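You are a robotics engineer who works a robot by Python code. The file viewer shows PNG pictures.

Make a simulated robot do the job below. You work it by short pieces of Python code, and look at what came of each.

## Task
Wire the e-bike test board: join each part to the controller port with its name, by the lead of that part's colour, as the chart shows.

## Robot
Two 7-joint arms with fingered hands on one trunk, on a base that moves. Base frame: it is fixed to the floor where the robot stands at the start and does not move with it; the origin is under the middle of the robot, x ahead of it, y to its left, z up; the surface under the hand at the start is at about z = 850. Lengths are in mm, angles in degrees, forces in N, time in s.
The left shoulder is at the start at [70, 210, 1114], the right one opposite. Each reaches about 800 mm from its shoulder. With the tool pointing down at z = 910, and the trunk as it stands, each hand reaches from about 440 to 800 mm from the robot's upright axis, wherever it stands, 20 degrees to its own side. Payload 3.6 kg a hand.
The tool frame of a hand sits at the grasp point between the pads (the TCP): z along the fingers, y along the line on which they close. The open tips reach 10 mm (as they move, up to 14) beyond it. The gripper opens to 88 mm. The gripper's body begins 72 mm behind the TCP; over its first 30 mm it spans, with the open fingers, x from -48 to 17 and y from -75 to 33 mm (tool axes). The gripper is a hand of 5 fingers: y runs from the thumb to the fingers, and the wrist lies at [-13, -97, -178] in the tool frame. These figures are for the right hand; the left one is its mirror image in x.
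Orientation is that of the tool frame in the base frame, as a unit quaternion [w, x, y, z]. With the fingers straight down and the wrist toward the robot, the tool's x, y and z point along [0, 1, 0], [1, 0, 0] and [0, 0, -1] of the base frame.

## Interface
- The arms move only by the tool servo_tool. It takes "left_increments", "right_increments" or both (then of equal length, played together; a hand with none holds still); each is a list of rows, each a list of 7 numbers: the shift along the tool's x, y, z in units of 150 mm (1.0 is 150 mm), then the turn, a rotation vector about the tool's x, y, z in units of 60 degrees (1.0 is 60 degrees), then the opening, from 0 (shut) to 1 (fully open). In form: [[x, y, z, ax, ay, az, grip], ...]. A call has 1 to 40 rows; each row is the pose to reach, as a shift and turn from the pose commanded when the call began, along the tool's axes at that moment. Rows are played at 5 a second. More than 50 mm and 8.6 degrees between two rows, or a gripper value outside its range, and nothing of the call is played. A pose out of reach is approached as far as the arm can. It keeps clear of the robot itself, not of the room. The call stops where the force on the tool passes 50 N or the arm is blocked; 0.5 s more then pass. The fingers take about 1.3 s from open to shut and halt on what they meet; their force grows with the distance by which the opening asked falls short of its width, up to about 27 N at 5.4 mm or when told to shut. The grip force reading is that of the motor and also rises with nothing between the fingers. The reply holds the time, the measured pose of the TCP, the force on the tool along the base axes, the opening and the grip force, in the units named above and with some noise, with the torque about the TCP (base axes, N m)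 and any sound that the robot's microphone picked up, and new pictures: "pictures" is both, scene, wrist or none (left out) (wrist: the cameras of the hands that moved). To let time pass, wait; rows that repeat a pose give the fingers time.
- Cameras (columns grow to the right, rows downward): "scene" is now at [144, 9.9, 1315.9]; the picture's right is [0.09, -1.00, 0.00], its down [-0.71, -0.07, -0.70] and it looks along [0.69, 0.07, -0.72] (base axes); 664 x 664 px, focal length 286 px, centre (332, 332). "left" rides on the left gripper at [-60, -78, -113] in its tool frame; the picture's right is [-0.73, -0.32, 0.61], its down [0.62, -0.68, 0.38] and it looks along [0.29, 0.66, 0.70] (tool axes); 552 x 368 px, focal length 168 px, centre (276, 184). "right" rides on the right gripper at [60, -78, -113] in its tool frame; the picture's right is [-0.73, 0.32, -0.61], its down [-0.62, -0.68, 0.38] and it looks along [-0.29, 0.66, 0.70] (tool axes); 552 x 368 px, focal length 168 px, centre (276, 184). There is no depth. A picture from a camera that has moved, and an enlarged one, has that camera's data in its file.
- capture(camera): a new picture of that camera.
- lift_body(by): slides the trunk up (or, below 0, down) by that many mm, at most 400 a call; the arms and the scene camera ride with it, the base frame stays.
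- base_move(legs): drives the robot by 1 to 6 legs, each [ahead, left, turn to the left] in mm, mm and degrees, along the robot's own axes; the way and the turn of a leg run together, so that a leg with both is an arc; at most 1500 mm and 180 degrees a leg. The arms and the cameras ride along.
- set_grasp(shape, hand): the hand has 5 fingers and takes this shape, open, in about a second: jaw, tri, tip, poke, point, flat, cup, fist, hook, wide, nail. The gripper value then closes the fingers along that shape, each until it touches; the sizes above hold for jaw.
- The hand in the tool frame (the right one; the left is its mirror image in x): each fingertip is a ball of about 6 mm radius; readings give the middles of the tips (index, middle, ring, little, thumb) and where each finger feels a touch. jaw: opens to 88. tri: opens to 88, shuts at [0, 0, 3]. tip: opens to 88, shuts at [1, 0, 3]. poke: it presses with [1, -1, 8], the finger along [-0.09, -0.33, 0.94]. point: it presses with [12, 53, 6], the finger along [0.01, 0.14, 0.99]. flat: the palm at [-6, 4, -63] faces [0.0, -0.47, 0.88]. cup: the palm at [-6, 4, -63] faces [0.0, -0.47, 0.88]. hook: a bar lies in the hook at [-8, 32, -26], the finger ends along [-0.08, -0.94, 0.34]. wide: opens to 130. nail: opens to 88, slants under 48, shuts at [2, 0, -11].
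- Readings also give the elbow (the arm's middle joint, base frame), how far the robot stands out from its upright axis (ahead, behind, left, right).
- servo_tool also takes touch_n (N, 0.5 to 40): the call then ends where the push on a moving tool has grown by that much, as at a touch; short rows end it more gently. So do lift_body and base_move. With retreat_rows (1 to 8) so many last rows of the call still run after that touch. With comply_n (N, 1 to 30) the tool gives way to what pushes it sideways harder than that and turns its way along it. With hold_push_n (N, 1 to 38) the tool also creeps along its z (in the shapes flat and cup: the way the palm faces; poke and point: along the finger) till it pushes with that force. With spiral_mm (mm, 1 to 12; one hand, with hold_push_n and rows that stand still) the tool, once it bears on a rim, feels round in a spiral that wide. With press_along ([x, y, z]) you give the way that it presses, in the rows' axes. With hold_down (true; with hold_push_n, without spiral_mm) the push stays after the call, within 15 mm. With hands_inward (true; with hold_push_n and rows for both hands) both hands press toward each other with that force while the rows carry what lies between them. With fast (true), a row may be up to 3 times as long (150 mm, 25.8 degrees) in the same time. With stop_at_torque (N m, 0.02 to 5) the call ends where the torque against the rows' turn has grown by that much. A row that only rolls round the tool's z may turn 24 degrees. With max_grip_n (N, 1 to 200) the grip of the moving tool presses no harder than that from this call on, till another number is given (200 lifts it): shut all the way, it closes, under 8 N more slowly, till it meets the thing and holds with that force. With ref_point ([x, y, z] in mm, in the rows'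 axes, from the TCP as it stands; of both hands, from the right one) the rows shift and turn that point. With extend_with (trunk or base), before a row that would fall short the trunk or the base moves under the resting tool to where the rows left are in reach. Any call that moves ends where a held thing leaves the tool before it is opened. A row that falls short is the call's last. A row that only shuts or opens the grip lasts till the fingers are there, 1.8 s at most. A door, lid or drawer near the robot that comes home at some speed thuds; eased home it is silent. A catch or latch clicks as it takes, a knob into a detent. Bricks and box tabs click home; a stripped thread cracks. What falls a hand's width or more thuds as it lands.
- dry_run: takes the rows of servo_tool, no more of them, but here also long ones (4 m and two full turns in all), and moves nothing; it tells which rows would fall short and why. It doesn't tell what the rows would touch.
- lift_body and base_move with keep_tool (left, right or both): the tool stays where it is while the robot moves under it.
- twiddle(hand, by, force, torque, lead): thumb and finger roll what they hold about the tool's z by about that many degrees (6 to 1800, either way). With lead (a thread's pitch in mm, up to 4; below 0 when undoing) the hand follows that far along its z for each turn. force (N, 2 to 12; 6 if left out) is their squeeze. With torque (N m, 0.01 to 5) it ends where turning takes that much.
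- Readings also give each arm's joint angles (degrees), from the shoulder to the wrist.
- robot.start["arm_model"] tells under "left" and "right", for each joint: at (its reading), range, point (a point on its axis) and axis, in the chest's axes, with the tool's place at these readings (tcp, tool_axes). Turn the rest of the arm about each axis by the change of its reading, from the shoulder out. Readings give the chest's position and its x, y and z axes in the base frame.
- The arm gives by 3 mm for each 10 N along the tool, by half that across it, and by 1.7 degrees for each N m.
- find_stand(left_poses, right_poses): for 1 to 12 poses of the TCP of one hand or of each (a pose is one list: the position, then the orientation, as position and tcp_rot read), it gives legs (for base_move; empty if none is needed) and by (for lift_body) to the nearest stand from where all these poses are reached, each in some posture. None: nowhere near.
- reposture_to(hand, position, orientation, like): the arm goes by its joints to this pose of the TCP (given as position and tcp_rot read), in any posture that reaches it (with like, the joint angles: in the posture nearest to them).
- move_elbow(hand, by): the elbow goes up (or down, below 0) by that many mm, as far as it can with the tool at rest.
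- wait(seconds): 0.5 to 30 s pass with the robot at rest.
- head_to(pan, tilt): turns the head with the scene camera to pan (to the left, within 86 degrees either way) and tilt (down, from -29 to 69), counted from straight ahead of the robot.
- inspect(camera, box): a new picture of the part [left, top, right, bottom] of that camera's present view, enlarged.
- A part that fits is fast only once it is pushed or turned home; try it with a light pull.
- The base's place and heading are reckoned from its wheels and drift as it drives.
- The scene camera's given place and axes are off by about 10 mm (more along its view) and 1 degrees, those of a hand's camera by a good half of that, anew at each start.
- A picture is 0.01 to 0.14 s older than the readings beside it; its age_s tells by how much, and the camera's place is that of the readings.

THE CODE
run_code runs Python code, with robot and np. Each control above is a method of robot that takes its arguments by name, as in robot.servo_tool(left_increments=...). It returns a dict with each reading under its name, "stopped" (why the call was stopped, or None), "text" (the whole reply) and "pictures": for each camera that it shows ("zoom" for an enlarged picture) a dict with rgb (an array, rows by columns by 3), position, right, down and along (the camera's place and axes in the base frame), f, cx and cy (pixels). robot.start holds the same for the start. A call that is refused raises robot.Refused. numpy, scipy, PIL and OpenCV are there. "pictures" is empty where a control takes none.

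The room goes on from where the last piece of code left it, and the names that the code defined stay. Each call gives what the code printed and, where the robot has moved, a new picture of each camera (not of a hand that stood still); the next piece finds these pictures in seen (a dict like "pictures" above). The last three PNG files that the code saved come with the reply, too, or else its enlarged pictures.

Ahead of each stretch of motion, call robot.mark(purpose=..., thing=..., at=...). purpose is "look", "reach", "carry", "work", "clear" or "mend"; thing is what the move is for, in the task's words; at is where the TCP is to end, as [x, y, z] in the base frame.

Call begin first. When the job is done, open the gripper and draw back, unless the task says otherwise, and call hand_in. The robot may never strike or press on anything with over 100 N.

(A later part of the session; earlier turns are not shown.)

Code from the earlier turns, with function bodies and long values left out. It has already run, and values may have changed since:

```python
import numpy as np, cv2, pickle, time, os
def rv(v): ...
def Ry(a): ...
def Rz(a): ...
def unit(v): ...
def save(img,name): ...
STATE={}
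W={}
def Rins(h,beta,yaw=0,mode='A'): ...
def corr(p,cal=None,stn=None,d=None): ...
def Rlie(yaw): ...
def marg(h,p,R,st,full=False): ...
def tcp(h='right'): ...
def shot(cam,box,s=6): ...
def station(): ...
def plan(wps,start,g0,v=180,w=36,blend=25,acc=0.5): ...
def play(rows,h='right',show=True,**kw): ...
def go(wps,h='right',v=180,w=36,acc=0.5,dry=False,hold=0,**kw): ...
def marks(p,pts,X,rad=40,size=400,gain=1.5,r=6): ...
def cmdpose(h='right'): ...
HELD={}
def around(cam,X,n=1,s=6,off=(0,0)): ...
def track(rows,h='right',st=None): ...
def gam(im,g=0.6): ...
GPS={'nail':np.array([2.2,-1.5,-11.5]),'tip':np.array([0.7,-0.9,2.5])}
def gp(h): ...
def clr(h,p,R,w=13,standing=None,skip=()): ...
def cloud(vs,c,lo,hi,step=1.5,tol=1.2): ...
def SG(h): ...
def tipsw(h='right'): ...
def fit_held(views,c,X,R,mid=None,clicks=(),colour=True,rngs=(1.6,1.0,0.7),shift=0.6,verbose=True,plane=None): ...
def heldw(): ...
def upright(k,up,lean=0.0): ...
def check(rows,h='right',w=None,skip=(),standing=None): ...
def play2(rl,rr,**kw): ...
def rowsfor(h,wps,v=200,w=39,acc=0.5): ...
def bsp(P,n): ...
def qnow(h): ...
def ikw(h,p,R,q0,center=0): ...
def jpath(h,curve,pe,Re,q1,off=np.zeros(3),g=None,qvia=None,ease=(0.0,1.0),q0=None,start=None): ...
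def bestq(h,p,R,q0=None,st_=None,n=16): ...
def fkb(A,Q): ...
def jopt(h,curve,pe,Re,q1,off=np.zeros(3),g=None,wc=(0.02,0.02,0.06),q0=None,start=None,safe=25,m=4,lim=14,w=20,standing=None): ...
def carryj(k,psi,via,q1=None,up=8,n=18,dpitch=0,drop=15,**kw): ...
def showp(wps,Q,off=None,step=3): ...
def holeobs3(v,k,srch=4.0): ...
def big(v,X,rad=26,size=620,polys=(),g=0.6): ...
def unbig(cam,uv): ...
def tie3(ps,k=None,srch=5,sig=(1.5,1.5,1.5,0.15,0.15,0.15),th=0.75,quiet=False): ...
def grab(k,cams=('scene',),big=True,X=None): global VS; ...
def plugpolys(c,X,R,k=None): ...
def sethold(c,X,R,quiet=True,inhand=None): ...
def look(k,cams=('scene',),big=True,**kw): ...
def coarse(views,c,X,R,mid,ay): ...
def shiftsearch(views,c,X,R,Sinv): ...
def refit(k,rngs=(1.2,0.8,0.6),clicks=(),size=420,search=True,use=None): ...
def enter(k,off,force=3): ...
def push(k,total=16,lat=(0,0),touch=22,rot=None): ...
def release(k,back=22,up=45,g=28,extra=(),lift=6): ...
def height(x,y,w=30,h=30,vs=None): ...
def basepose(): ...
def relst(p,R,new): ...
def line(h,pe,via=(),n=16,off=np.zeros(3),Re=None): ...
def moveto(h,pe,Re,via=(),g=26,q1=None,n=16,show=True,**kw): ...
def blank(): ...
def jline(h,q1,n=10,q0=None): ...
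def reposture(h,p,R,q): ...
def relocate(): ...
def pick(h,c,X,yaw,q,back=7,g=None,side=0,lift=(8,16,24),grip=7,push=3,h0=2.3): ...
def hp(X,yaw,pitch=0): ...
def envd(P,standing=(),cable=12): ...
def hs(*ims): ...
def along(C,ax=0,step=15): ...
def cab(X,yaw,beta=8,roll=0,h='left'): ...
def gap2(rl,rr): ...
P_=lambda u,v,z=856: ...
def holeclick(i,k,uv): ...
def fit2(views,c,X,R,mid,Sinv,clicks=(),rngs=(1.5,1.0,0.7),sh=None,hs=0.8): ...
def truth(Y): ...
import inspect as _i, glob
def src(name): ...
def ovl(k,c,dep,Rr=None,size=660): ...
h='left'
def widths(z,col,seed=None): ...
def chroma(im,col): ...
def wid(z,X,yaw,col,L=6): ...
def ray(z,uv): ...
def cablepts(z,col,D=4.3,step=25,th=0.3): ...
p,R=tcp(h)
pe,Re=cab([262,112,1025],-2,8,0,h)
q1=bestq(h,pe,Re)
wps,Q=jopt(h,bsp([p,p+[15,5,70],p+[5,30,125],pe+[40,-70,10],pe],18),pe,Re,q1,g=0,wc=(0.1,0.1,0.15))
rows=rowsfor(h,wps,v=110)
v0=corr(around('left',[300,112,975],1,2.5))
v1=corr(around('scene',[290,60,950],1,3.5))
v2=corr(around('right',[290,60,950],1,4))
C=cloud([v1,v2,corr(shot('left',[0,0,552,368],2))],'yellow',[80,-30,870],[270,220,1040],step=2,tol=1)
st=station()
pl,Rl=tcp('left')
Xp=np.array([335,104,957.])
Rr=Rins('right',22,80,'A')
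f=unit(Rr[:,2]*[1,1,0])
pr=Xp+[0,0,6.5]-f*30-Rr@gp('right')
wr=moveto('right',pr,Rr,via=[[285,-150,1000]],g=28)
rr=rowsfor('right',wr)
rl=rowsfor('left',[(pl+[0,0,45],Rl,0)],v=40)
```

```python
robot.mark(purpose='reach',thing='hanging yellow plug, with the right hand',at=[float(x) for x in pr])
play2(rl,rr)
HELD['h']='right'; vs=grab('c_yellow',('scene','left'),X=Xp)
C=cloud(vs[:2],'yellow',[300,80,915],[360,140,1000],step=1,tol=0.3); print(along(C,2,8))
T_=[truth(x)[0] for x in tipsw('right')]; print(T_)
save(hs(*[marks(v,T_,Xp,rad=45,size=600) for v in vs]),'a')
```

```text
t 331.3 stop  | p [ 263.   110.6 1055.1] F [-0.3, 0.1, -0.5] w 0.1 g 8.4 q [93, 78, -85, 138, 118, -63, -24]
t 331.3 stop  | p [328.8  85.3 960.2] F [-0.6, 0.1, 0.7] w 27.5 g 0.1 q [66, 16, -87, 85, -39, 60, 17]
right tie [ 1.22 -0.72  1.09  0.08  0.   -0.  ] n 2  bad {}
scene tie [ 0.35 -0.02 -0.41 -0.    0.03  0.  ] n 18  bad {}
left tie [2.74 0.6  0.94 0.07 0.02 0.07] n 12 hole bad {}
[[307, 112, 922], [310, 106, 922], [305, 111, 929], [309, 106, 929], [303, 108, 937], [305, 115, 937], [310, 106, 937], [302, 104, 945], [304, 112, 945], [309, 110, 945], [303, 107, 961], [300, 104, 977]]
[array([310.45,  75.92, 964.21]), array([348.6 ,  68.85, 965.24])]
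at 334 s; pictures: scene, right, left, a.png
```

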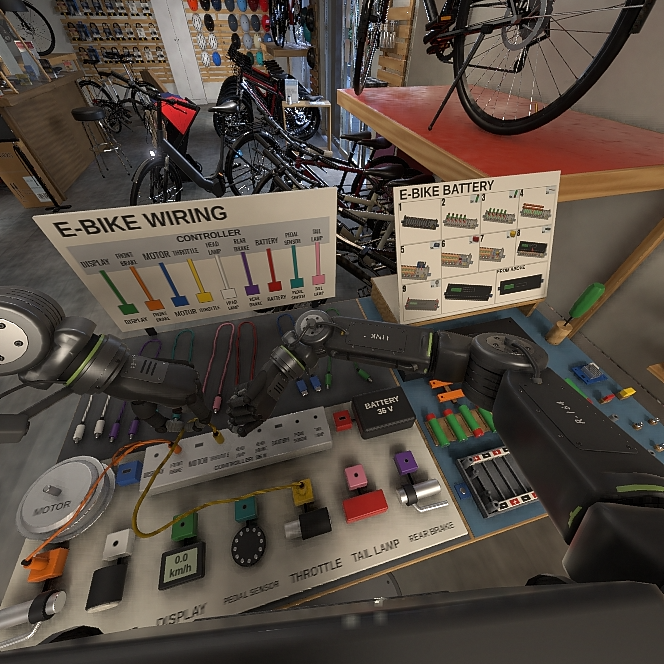

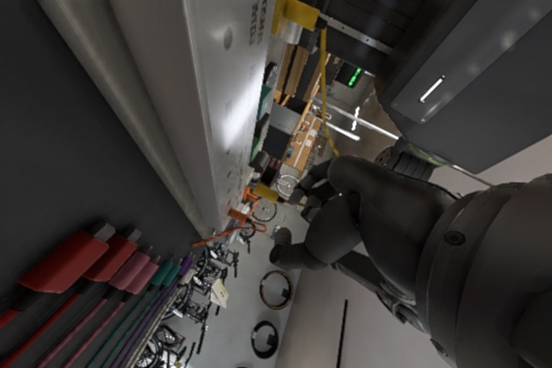

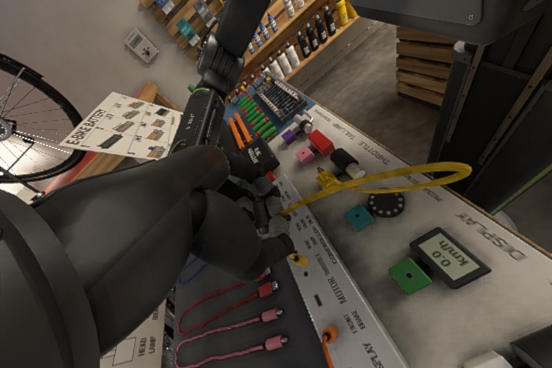

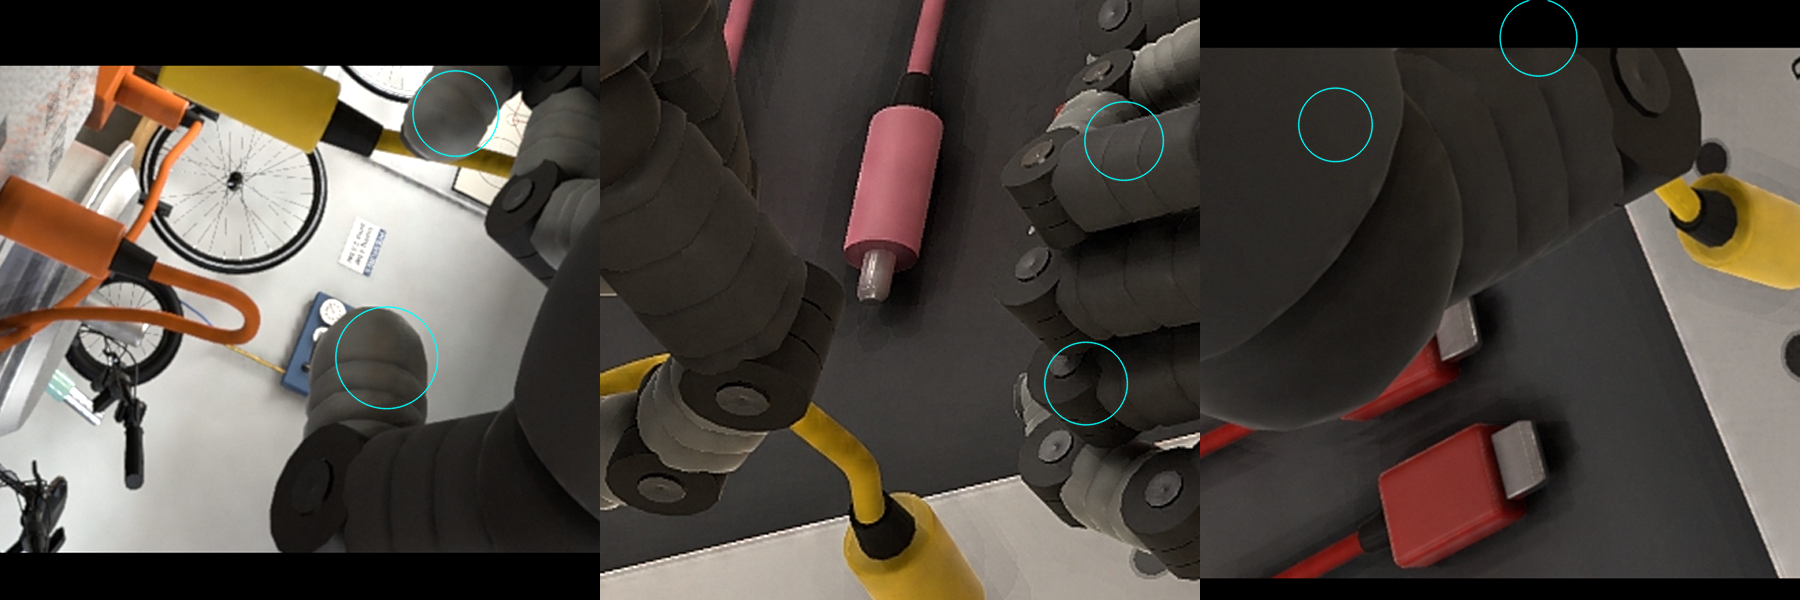

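```python
Xp=np.array([306,110,932.]); Rv=Rz(80)@Ry(-90)@Rlie(0)
vs=grab('c_yellow',('scene','left'),X=Xp)
X,Rp=fit_held(vs,'yellow',Xp,Rv,colour=True,shift=0.6); print(X,Rp[:,2],X+23.6*Rp[:,2]-W['c_yellow'])
save(np.hstack([big(v,X+(HELD['sh'] if i else 0),rad=34,size=600,polys=plugpolys('yellow',X+(HELD['sh'] if i else 0),Rp)) for i,v in enumerate(vs)]),'a')
print(truth(tcp('right')[0]), GPS)
```

```text
right tie [ 1.51 -0.81  1.19  0.05  0.    0.04] n 4 hole bad {}
scene tie [ 0.37 -0.04 -0.41 -0.    0.03  0.  ] n 19  bad {}
left tie [2.75 0.6  0.94 0.07 0.02 0.07] n 12 hole bad {}
fit pts [('r', 0, 79), ('r', 1, 17), ('s', 0, 54), ('l', 0, 62)] shift [ 0.21 -0.02  0.58] sd [0.24 0.46 0.11 0.24 0.22]
[301.63 108.37 935.28] [-0.  0. -1.] [-13.83  -9.03  15.87]
(array([331.66,  84.03, 962.81]), array([[ 1., -0.,  0.],
       [ 0.,  1., -0.],
       [-0.,  0.,  1.]])) {'nail': array([  2.2,  -1.5, -11.5]), 'tip': array([ 0.7, -0.9,  2.5])}
at 334 s; pictures: a.png
```

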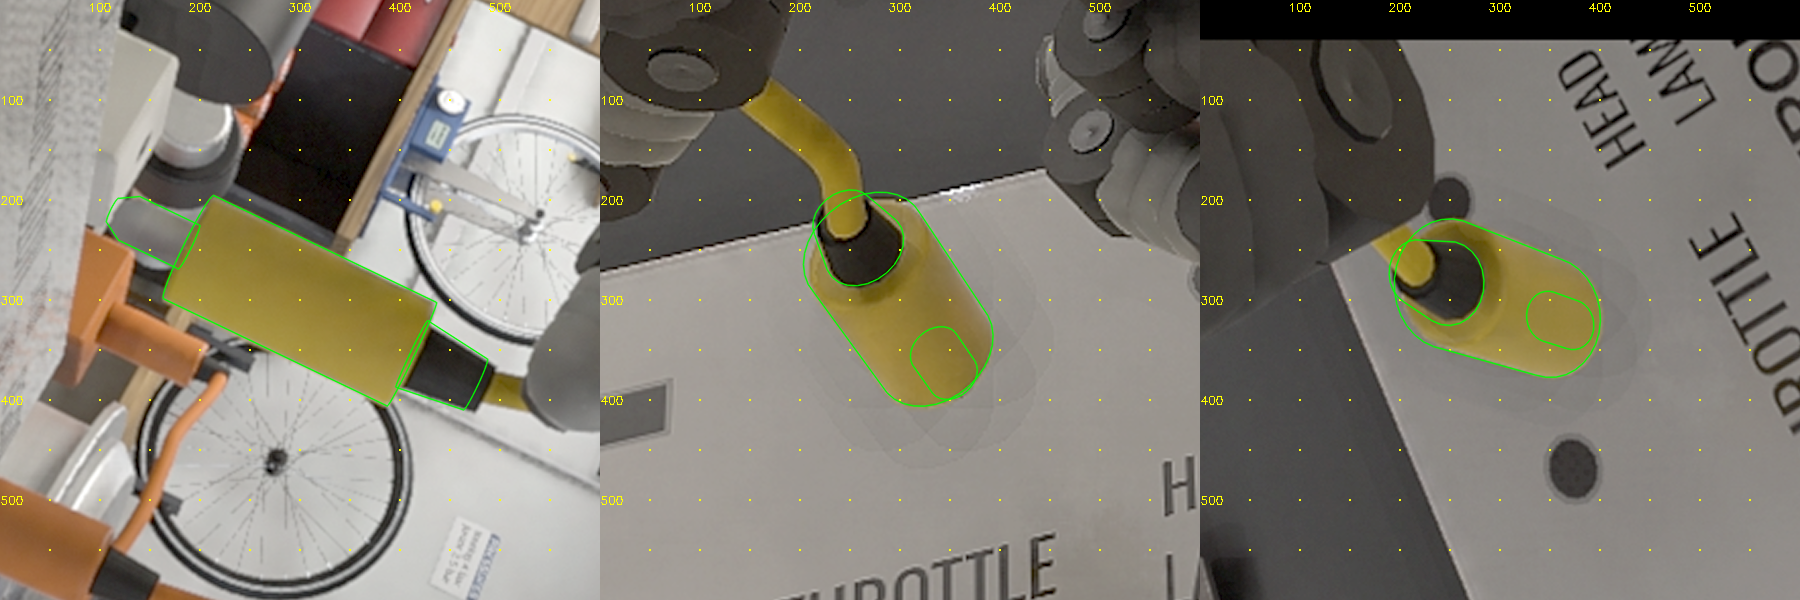

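```python
h='right'; p,R=tcp(h); f=unit(R[:,2]*[1,1,0]); gt=truth(p+R@gp(h))[0]; om=np.mean([truth(x)[0] for x in tipsw(h)],0); print(gt,om,(om-gt)@R)
Xp=X.copy(); d=Xp+[0,0,6.5]-f*2.0-gt; print(d,clr(h,p+d,R,26))
robot.mark(purpose='reach',thing='hanging yellow plug, with the right hand',at=[float(x) for x in p+d])
go([(p+d-f*17,R,26),(p+d,R,22)],h,v=70,w=25,acc=0.2)
vs=grab('c_yellow',('scene','left'),X=Xp)
X,Rp=fit_held(vs,'yellow',Xp,Rv,colour=False,shift=0.6); p,R=tcp(h); gt=truth(p+R@gp(h))[0]; T_=[truth(x)[0] for x in tipsw(h)]; print(X,Rp[:,2],'gp rel',(gt-X)@Rv,(T_-X)@Rv)
save(np.hstack([big(v,X+(HELD['sh'] if i else 0),rad=34,size=600,polys=plugpolys('yellow',X+(HELD['sh'] if i else 0),Rp)) for i,v in enumerate(vs)]),'a')
```

```text
[331.14  72.45 965.02] [329.71  72.37 964.88] [ 0.25  1.4  -0.25]
[-29.86  33.95 -23.23] [(21.2, 'ctrl', 69), (50.0, 'board', 69)]
t 335.6 stop  | p [298.9 120.9 938.9] F [0.0, 0.1, 0.6] w 20.9 g 0.1 q [64, 13, -90, 87, -42, 53, 18]
right tie [ 0.09 -0.07 -0.46 -0.01 -0.   -0.  ] n 1  bad {}
scene tie [ 0.28  0.07 -0.4  -0.    0.02 -0.  ] n 16  bad {}
left tie [2.69 0.54 0.93 0.07 0.01 0.07] n 10 hole bad {}
fit pts [('r', 0, 38), ('r', 1, 10), ('l', 0, 5)] shift [0.24 0.12 0.05] sd [0.33 0.66 0.27 1.32 1.94]
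[300.29 108.53 936.06] [ 0.   -0.05 -1.  ] gp rel [ 1.82  0.5  -5.01] [[  0.92  19.4   -4.33]
 [  1.1  -14.7   -4.62]]
at 337 s; pictures: scene, right, a.png
```

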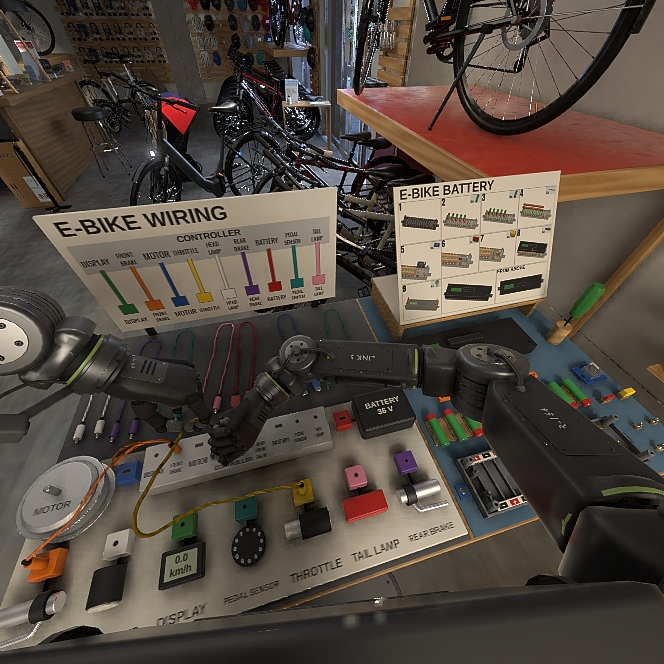

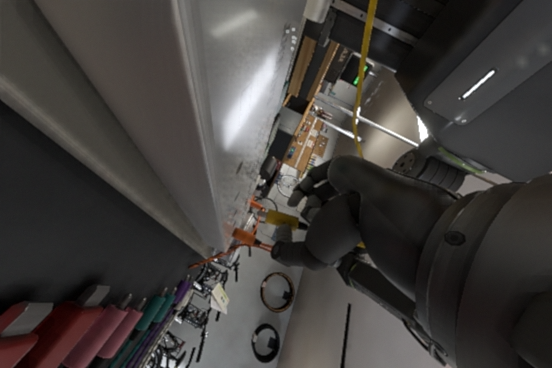

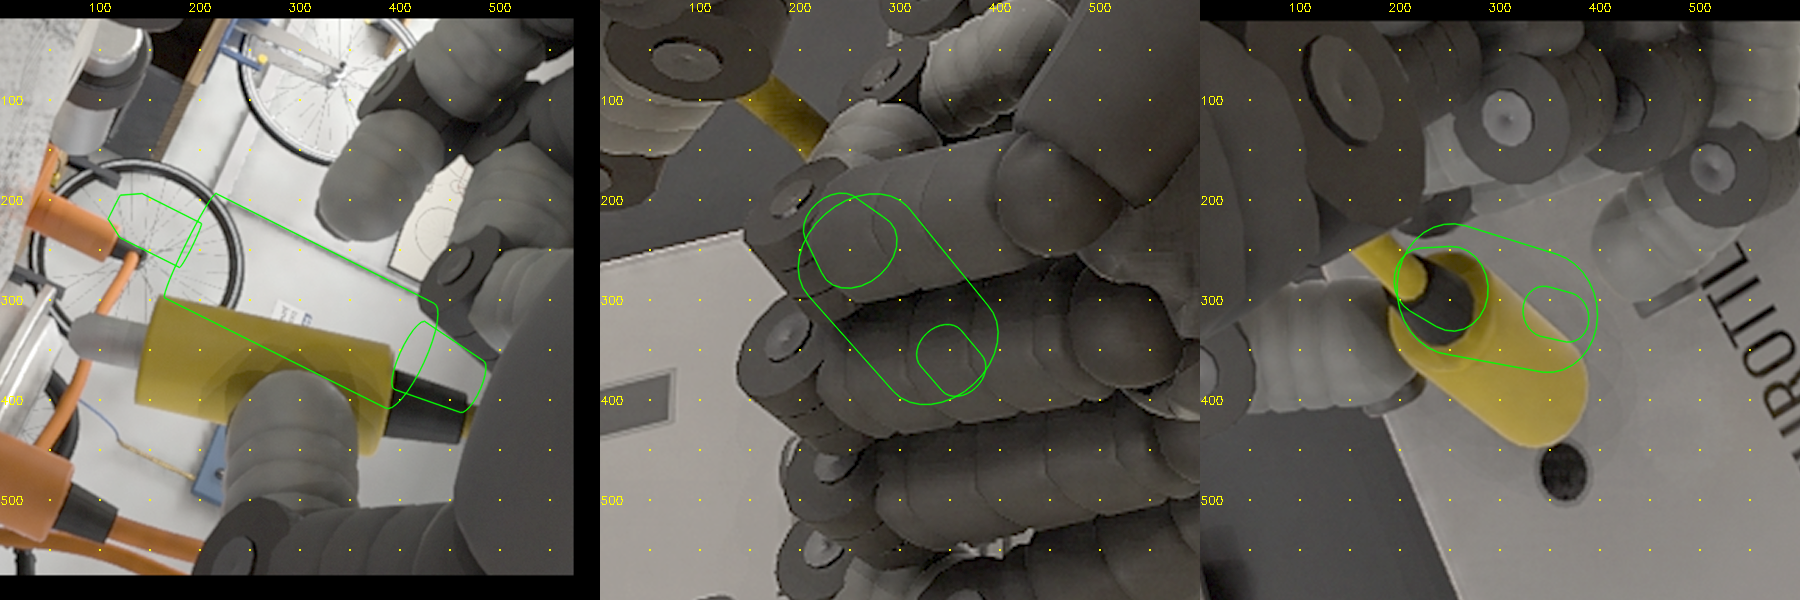

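```python
Xp=np.array([306,112,935.])
for it in range(2):
    vs=grab('c_yellow',('left',),X=Xp)
    R0=rv(np.radians([10,-12,0]))@Rv
    X,Rp=fit_held(vs,'yellow',Xp,R0,colour=True,shift=0.6); p,R=tcp(h); gt=truth(p+R@gp(h))[0]; T_=[truth(x)[0] for x in tipsw(h)]; print(X,Rp[:,2],'gp rel',(gt-X)@Rp,(T_-X)@Rp)
v3=corr(around('scene',[290,110,980],1,5)); v4=corr(around('left',[295,105,980],1,3))
save(hs(*([big(v,X+(HELD['sh'] if i else 0),rad=34,size=600,polys=plugpolys('yellow',X+(HELD['sh'] if i else 0),Rp)) for i,v in enumerate(vs)]+[gam(v3['rgb'])])),'a'); print(STATE['right_fingertips'])
```

```text
right tie [ 0.    0.06 -0.58  0.   -0.    0.01] n 2 hole bad {}
left tie [2.71 0.55 0.93 0.07 0.02 0.07] n 10 hole bad {}
fit pts [('r', 0, 63), ('r', 1, 23), ('l', 0, 55)] shift [ 0.28 -0.79  0.28] sd [0.06 0.04 0.09 0.44 0.55]
[303.74 113.65 935.72] [ 0.11  0.12 -0.99] gp rel [ 6.54  2.63 -6.58] [[  5.58  21.52  -7.46]
 [  6.02 -12.47  -4.74]]
right tie [-0.    0.07 -0.58  0.   -0.    0.01] n 2 hole bad {}
left tie [2.71 0.57 0.92 0.07 0.02 0.07] n 10 hole bad {}
fit pts [('r', 0, 63), ('r', 1, 23), ('l', 0, 57)] shift [ 0.31 -0.84  0.34] sd [0.19 0.44 0.1  0.45 0.56]
[303.76 113.62 935.68] [ 0.11  0.11 -0.99] gp rel [ 6.54  2.63 -6.59] [[  5.58  21.52  -7.55]
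 [  6.01 -12.46  -4.69]]
[[2.5, 17.4, -10.4], [-7.0, -4.3, -38.7], [-21.1, -5.3, -45.3], [-30.3, -6.8, -51.6], [2.3, -16.7, -10.7]]
at 337 s; pictures: a.png
```

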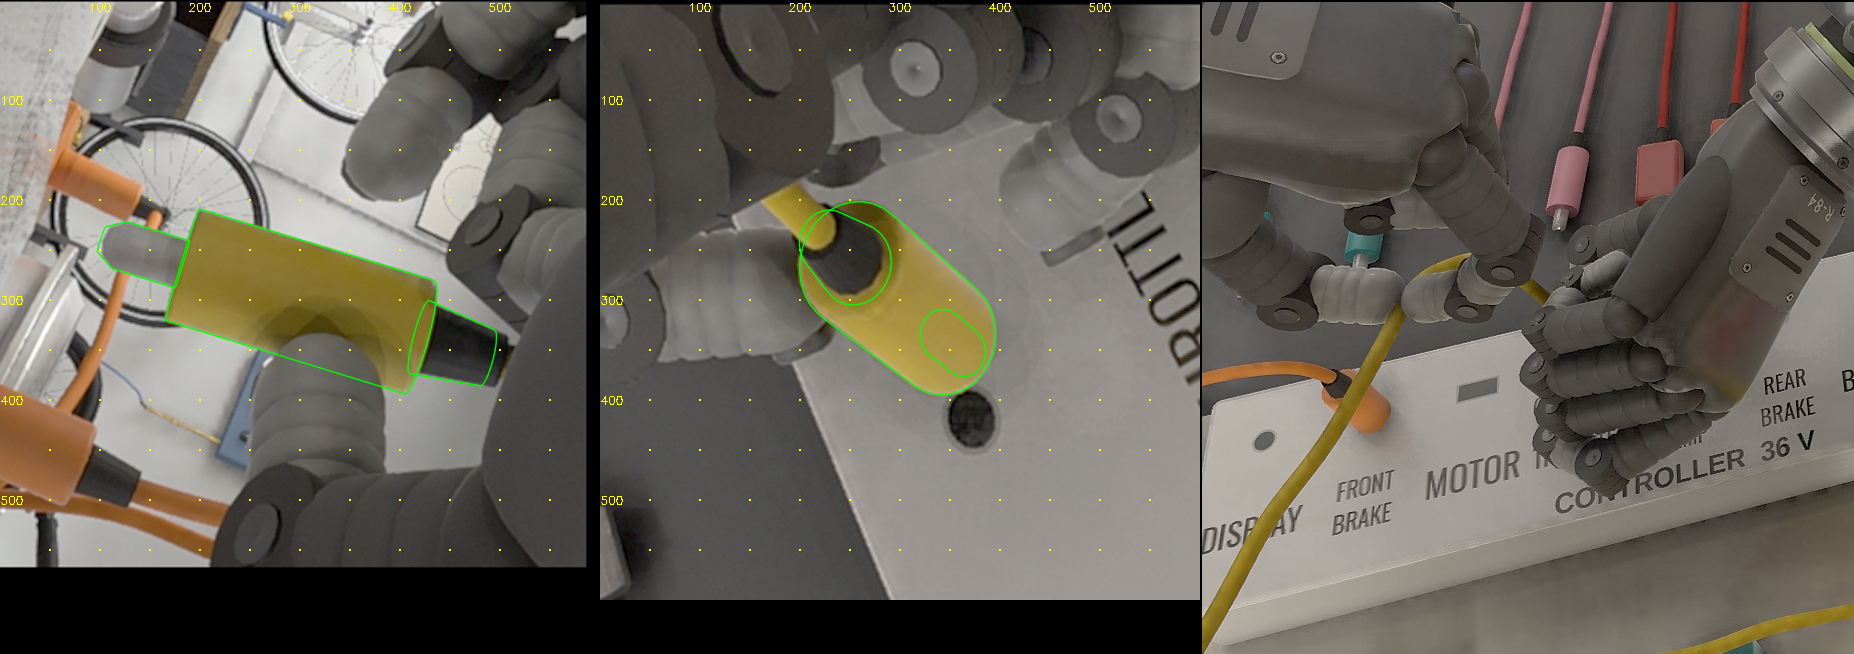

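```python
p,R=tcp(h); g0=p+R@gp(h); R2=Rins('right',15,80,'A'); p2=g0+[1.2,0,2.0]-R2@gp(h); print(clr(h,p2,R2,22))
robot.mark(purpose='reach',thing='hanging yellow plug, with the right hand',at=[float(x) for x in p2])
go([(p2,R2,21)],h,v=40,w=20,acc=0.2)
def hang(k,c,Xp,R0,cams=('left',)):
    h=HELD['h']; vs=grab(k,cams,X=Xp)
    X,Rp=fit_held(vs,c,Xp,R0,colour=True,shift=0.6); p,R=tcp(h); gt=truth(p+R@gp(h))[0]; T_=[truth(x)[0] for x in tipsw(h)]; print(X,Rp[:,2],'gp rel',(gt-X)@Rp,(T_-X)@Rp)
    save(hs(*[big(v,X+(HELD['sh'] if i else 0),rad=34,size=600,polys=plugpolys(c,X+(HELD['sh'] if i else 0),Rp)) for i,v in enumerate(vs)]),'a'); return X,Rp
X,Rp=hang('c_yellow','yellow',np.array([302,110,935.]),Rv)
```

```text
[(14.6, 'ctrl', 69), (39.8, 'board', 69)]
t 338.2 stop  | p [301.6 119.4 940.8] F [0.8, 0.5, 0.1] w 21.6 g 0.1 q [59, 14, -86, 86, -40, 55, 11]
right no features
left tie [2.75 0.67 0.87 0.06 0.02 0.07] n 10 hole bad {}
fit pts [('r', 0, 61), ('r', 1, 25), ('l', 0, 53)] shift [-0.   -0.52  0.21] sd [0.15 0.33 0.09 0.6  0.6 ]
[304.23 109.39 935.82] [ 0.11  0.11 -0.99] gp rel [ 0.7   1.66 -7.33] [[ -0.35  20.54  -8.34]
 [  0.12 -13.45  -5.56]]
at 339 s; pictures: scene, right, a.png
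```

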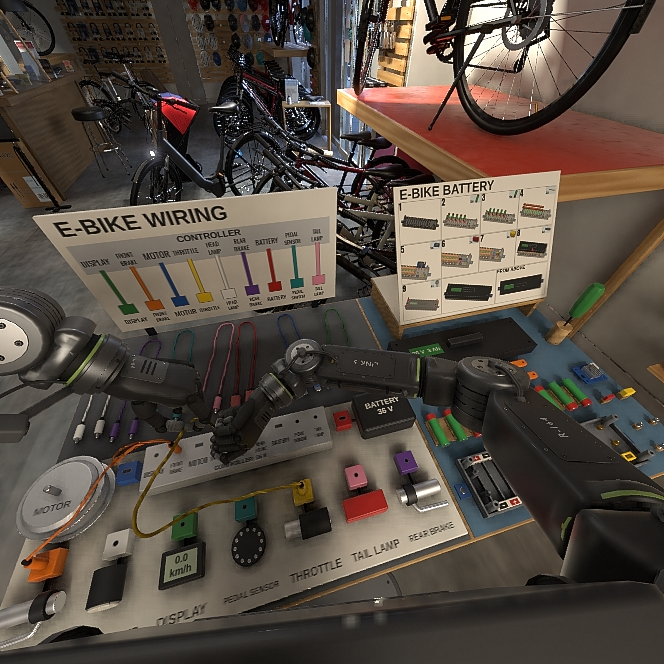

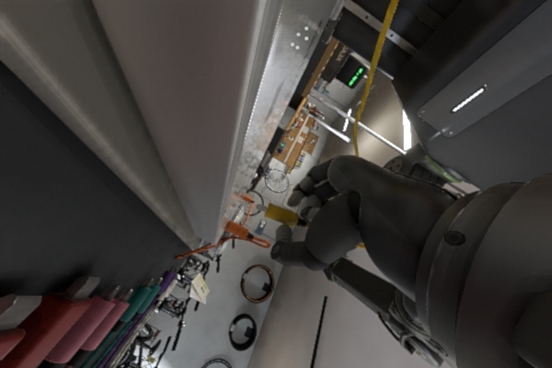

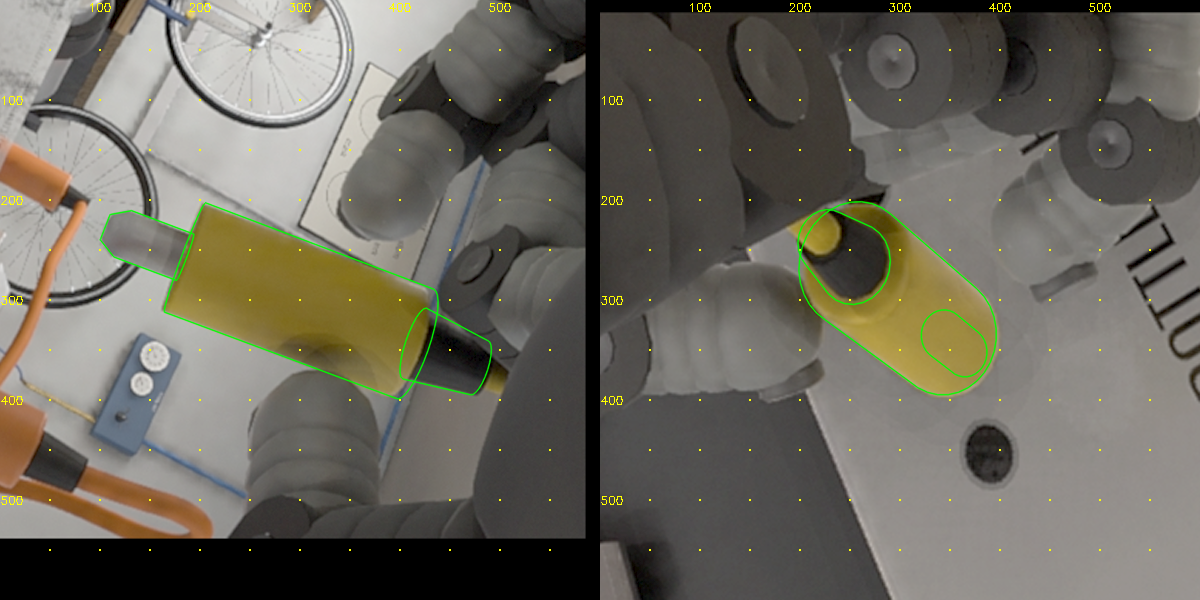

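```python
p,R=tcp(h); f=unit(R[:,2]*[1,1,0]); l=-f*1.2-R[:,1]*1.0
r=play([(p+l,R,20/88),(p+l,R,0),(p+l,R,0),(p+l,R,0)],h,max_grip_n=7); print(r['right_fingertips'])
HELD['h']=h; HELD['h0']=2.2; p,R=tcp(h); mid=tipsw(h).mean(0); sethold('yellow',mid-Rp@np.array([2.2,0,-7.]),Rp)
X,Rp=look('c_yellow',('left',),size=600)
```

```text
t 340.6 stop  | p [303.6 118.2 941.1] F [-0.1, -0.5, 0.2] w 8.1 g 6.7 q [59, 14, -86, 86, -40, 55, 11]
   > right_touch: [[1.9, 3.9, -10.8], -, -, -, [1.9, -8.1, -12.1]]
[[2.7, 7.9, -11.2], [-7.2, -3.0, -46.5], [-20.7, -6.1, -52.3], [-30.6, -6.3, -56.8], [1.7, -13.6, -12.0]]
right no features
left tie [2.75 0.65 0.88 0.06 0.02 0.07] n 10 hole bad {}
pts [('r', 0, 44), ('r', 1, 25), ('l', 0, 31)] shift [ 1.31 -0.98  0.29] sd tip [0.57 0.7  1.52] sd ang [1.26 1.91]
held: pitch 27.0 skew -2.9 pinch (h,side,fwd) [ 1.31 -0.43 -8.06]
TIP-HOLE [-9.29 -5.54 18.35] lean xy deg [ 4.77 10.92] wide
at 341 s; pictures: scene, right, a.png
```

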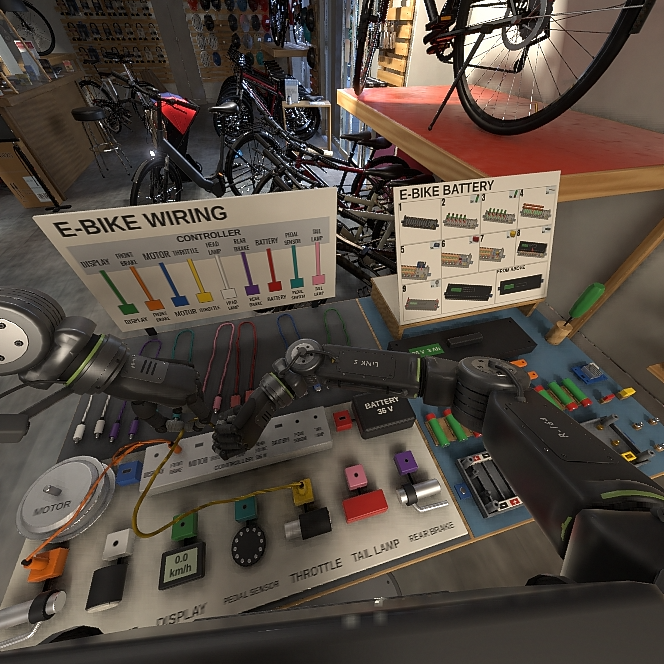

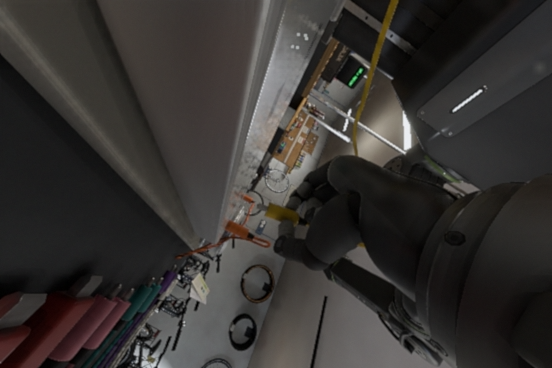

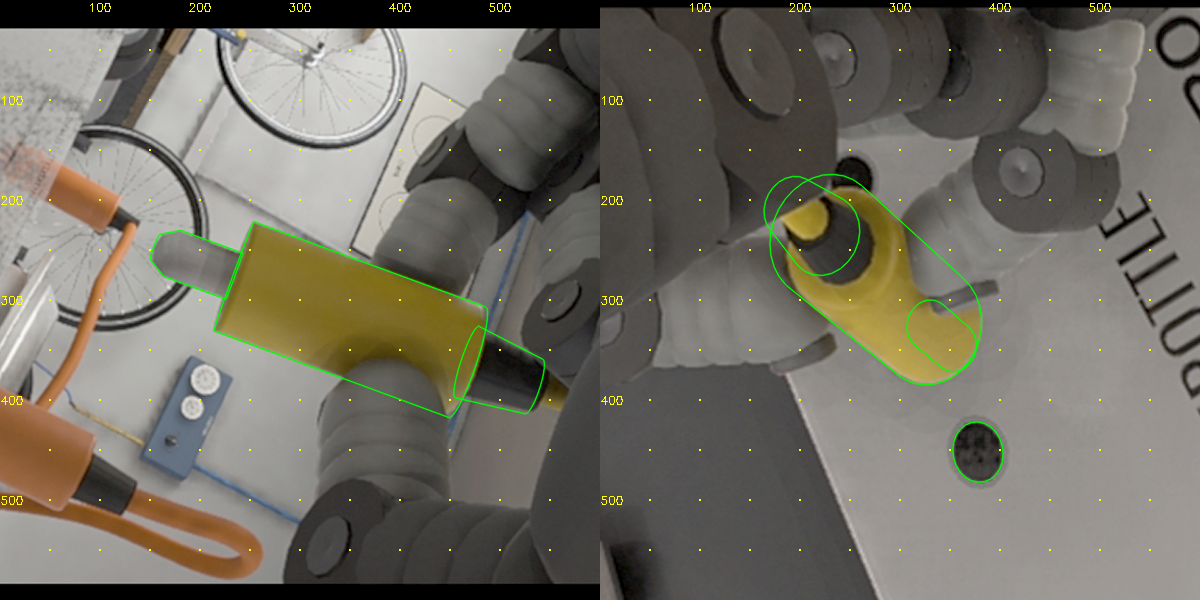

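```python
def cfit(k,use=None,size=600):
    c=HELD['c']; h=HELD['h']; p,Rt=tcp(h); X,R=heldw(); V=VS if use is None else [VS[i] for i in use]; mid=truth(tipsw(h).mean(0))[0]; Xh,Q=truth(X)
    X,R=fit_held(V,c,X,R,mid=mid,colour=True,shift=0.7); sh=HELD['sh']; Rtt=Q@Rt; a=Rtt.T@R[:,2]*SG(h); Xw=X+sh
    sethold(c,Xw,R,inhand=(Rtt.T@(X-truth(p)[0]),Rtt.T@R))
    print('held: pitch %.1f skew %.1f'%(np.degrees(np.arctan2(a[2],abs(a[0]))),np.degrees(np.arcsin(a[1]))),'pinch',(mid-X)@R); a=R[:,2]
    if k: print('TIP-HOLE',Xw+23.6*a-W[k],'lean xy deg',np.degrees(np.arcsin(a[:2])))
    save(np.hstack([big(v,(X if i==0 else Xw)+a*6,rad=34,size=size,polys=plugpolys(c,X if i==0 else Xw,R)+([plugpolys(c,X,R,k)[-1]-(sh if i==0 else 0)] if k else [])) for i,v in enumerate(VS)]),'a'); return Xw,R
X,Rp=cfit('c_yellow')
```

```text
fit pts [('r', 0, 43), ('r', 1, 25), ('l', 0, 37)] shift [0.91 0.05 0.13] sd [0.19 0.45 0.11 0.78 1.04]
held: pitch 22.6 skew -6.2 pinch [ 1.54 -0.77 -7.76]
TIP-HOLE [-8.67 -6.92 18.1 ] lean xy deg [7.21 6.02]
at 341 s; pictures: a.png
```

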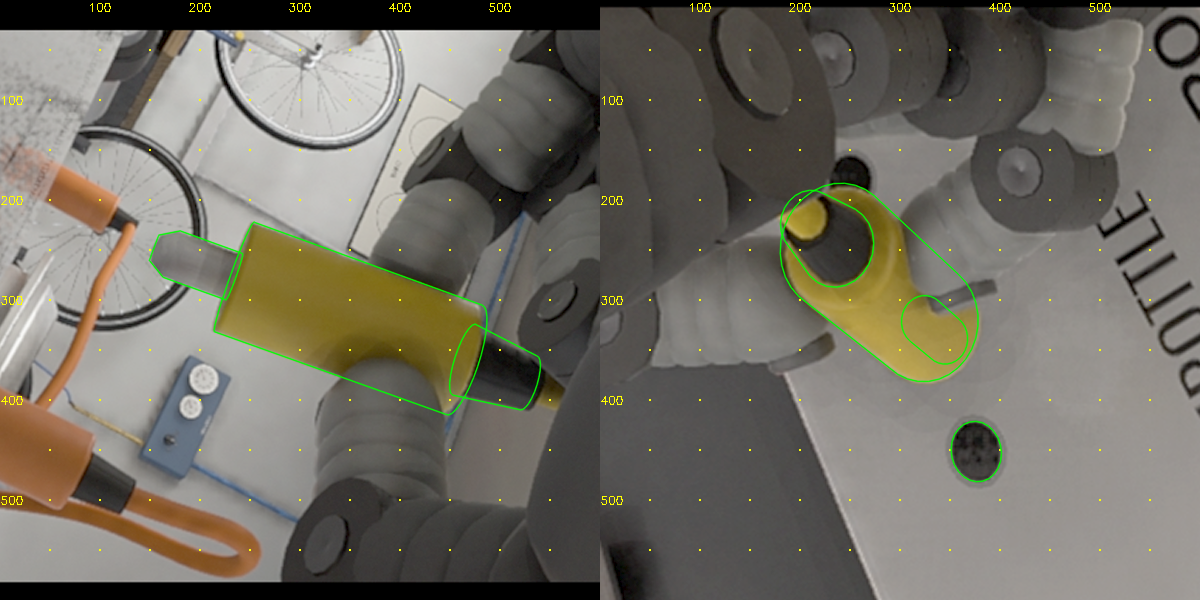

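```python
pu,Ru=upright('c_yellow',2.5); print(pu,Ru[:,2],clr(h,pu,Ru,13,skip=('c_yellow',)),clr(h,pu-[0,0,16],Ru,13,skip=('c_yellow',)),marg(h,pu,Ru,station()))
rr=plan([(pu,Ru,0)],cmdpose('right'),0,50,20,acc=0.2); pl,Rl=tcp('left'); rl=plan([(pl+[10,16,-30],Rl,0)],cmdpose('left'),0,50,20,acc=0.2); t_=track(rl,'left'); gap2(rl,rr)
robot.mark(purpose='carry',thing='yellow plug to the controller port THROTTLE',at=[float(x) for x in pu])
play2(rl,rr,max_grip_n=9)
grab('c_yellow',('left',)); X,Rp=cfit('c_yellow')
```

```text
[315.64 127.94 924.72] [ 0.12  0.92 -0.38] [(22.1, 'ctrl', 69), (35.7, 'board', 69)] [(7.9, 'ctrl', 15), (22.0, 'board', 69)] 27
track: max err 0.0 min margin 7 end q [ 89.  81. -89. 135. 116. -61. -32.] max step 2.0
hands gap 45
t 342.2 stop  | p [ 273.3  125.1 1027.1] F [-0.1, -0.3, 0.5] w 0.1 g 9.3 q [88, 80, -87, 136, 115, -61, -30]
t 342.2 stop  | p [315.  127.1 924.8] F [0.8, 0.2, 0.3] w 6.2 g 9.4 q [61, 9, -88, 78, -38, 59, 17]
   > right_touch: [[1.7, 3.4, -9.8], -, -, -, [2.6, -8.1, -10.8]]
right no features
left tie [ 1.52  0.43  1.44  0.05 -0.03  0.1 ] n 11  bad {}
fit pts [('r', 0, 45), ('r', 1, 26), ('l', 0, 25)] shift [ 1.08 -0.1   0.42] sd [0.2  0.46 0.1  0.77 0.88]
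held: pitch 24.2 skew -4.8 pinch [ 1.51 -0.46 -8.05]
TIP-HOLE [-0.02  0.64  1.09] lean xy deg [-0.75  2.07]
at 344 s; pictures: scene, right, left, a.png
```

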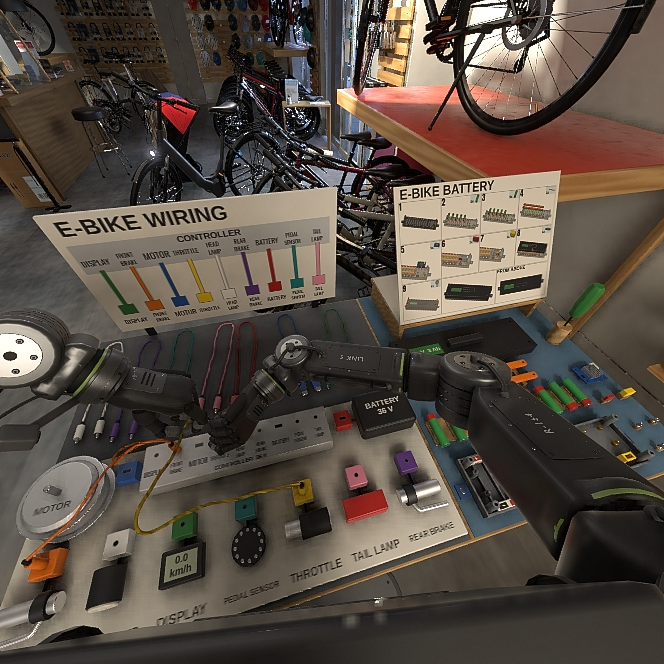

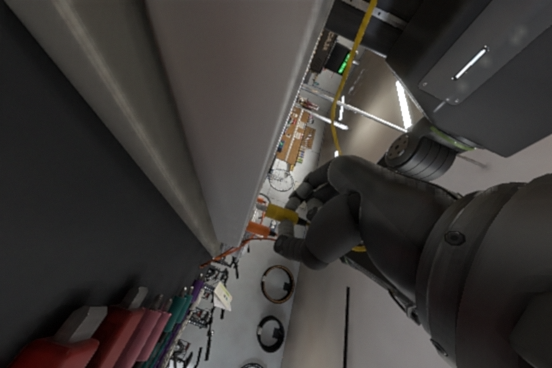

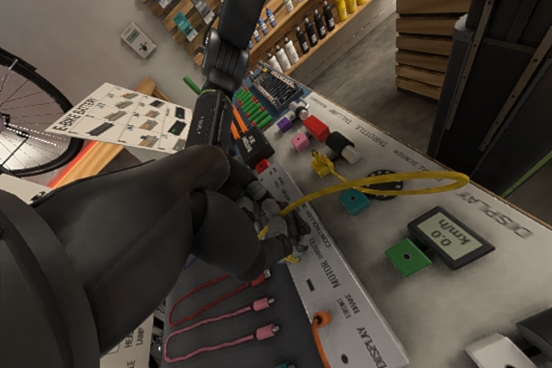

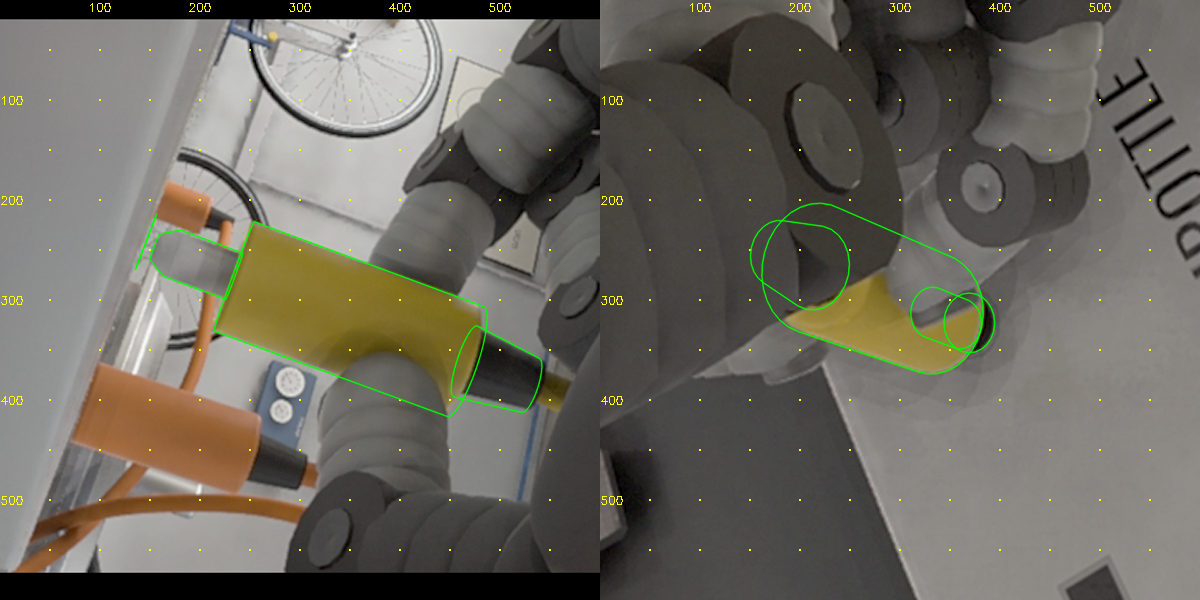

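```python
def push(k,total=17,bias=1.5,touch=22):
    h=HELD['h']; p,R=tcp(h); t=-unit(R[:,1]*[1,1,0])
    r=play([(p+t*bias*min(1,d/7)+[0,0,-d],R,0) for d in [0.5]+list(np.linspace(0,total,7)[1:])],h,touch_n=touch,max_grip_n=26); print('went %.1f'%(p[2]-tcp(h)[0][2]),r[h+'_fingertips'][0],r[h+'_fingertips'][4]); return 'snap' in r['text']
dep=enter('c_yellow',[0,0.5,1.3])
if dep>2: print(push('c_yellow'))
grab('c_yellow',('left',)); ovl('c_yellow','yellow',9.4,size=600)
```

```text
t 345.9 stop stopped in row 5 (right hand): the force on the tool changed by as much as  | p [314.6 127.  921.3] F [0.1, -0.8, 0.1] w 6.2 g 7.8 q [61, 9, -88, 77, -39, 59, 16]
   > right_touch: [[3.0, 3.2, -10.0], -, -, -, [2.0, -7.7, -11.5]]
depth by the arm 2.2
t 347.7 stop  | p [314.9 127.2 910.6] F [-1.3, 2.0, 18.4] w 4.4 g 26.0 q [60, 8, -88, 75, -39, 60, 15]
   > right_touch: [[2.4, 5.8, -10.2], -, -, -, [-1.1, -6.8, -12.0]]
   > heard: snap
went 10.7 [2.9, 8.0, -10.7] [-1.2, -10.6, -12.9]
True
right no features
left tie [ 0.74  1.06  0.68  0.1  -0.01  0.07] n 11  bad {}
at 348 s; pictures: scene, right, a.png
```

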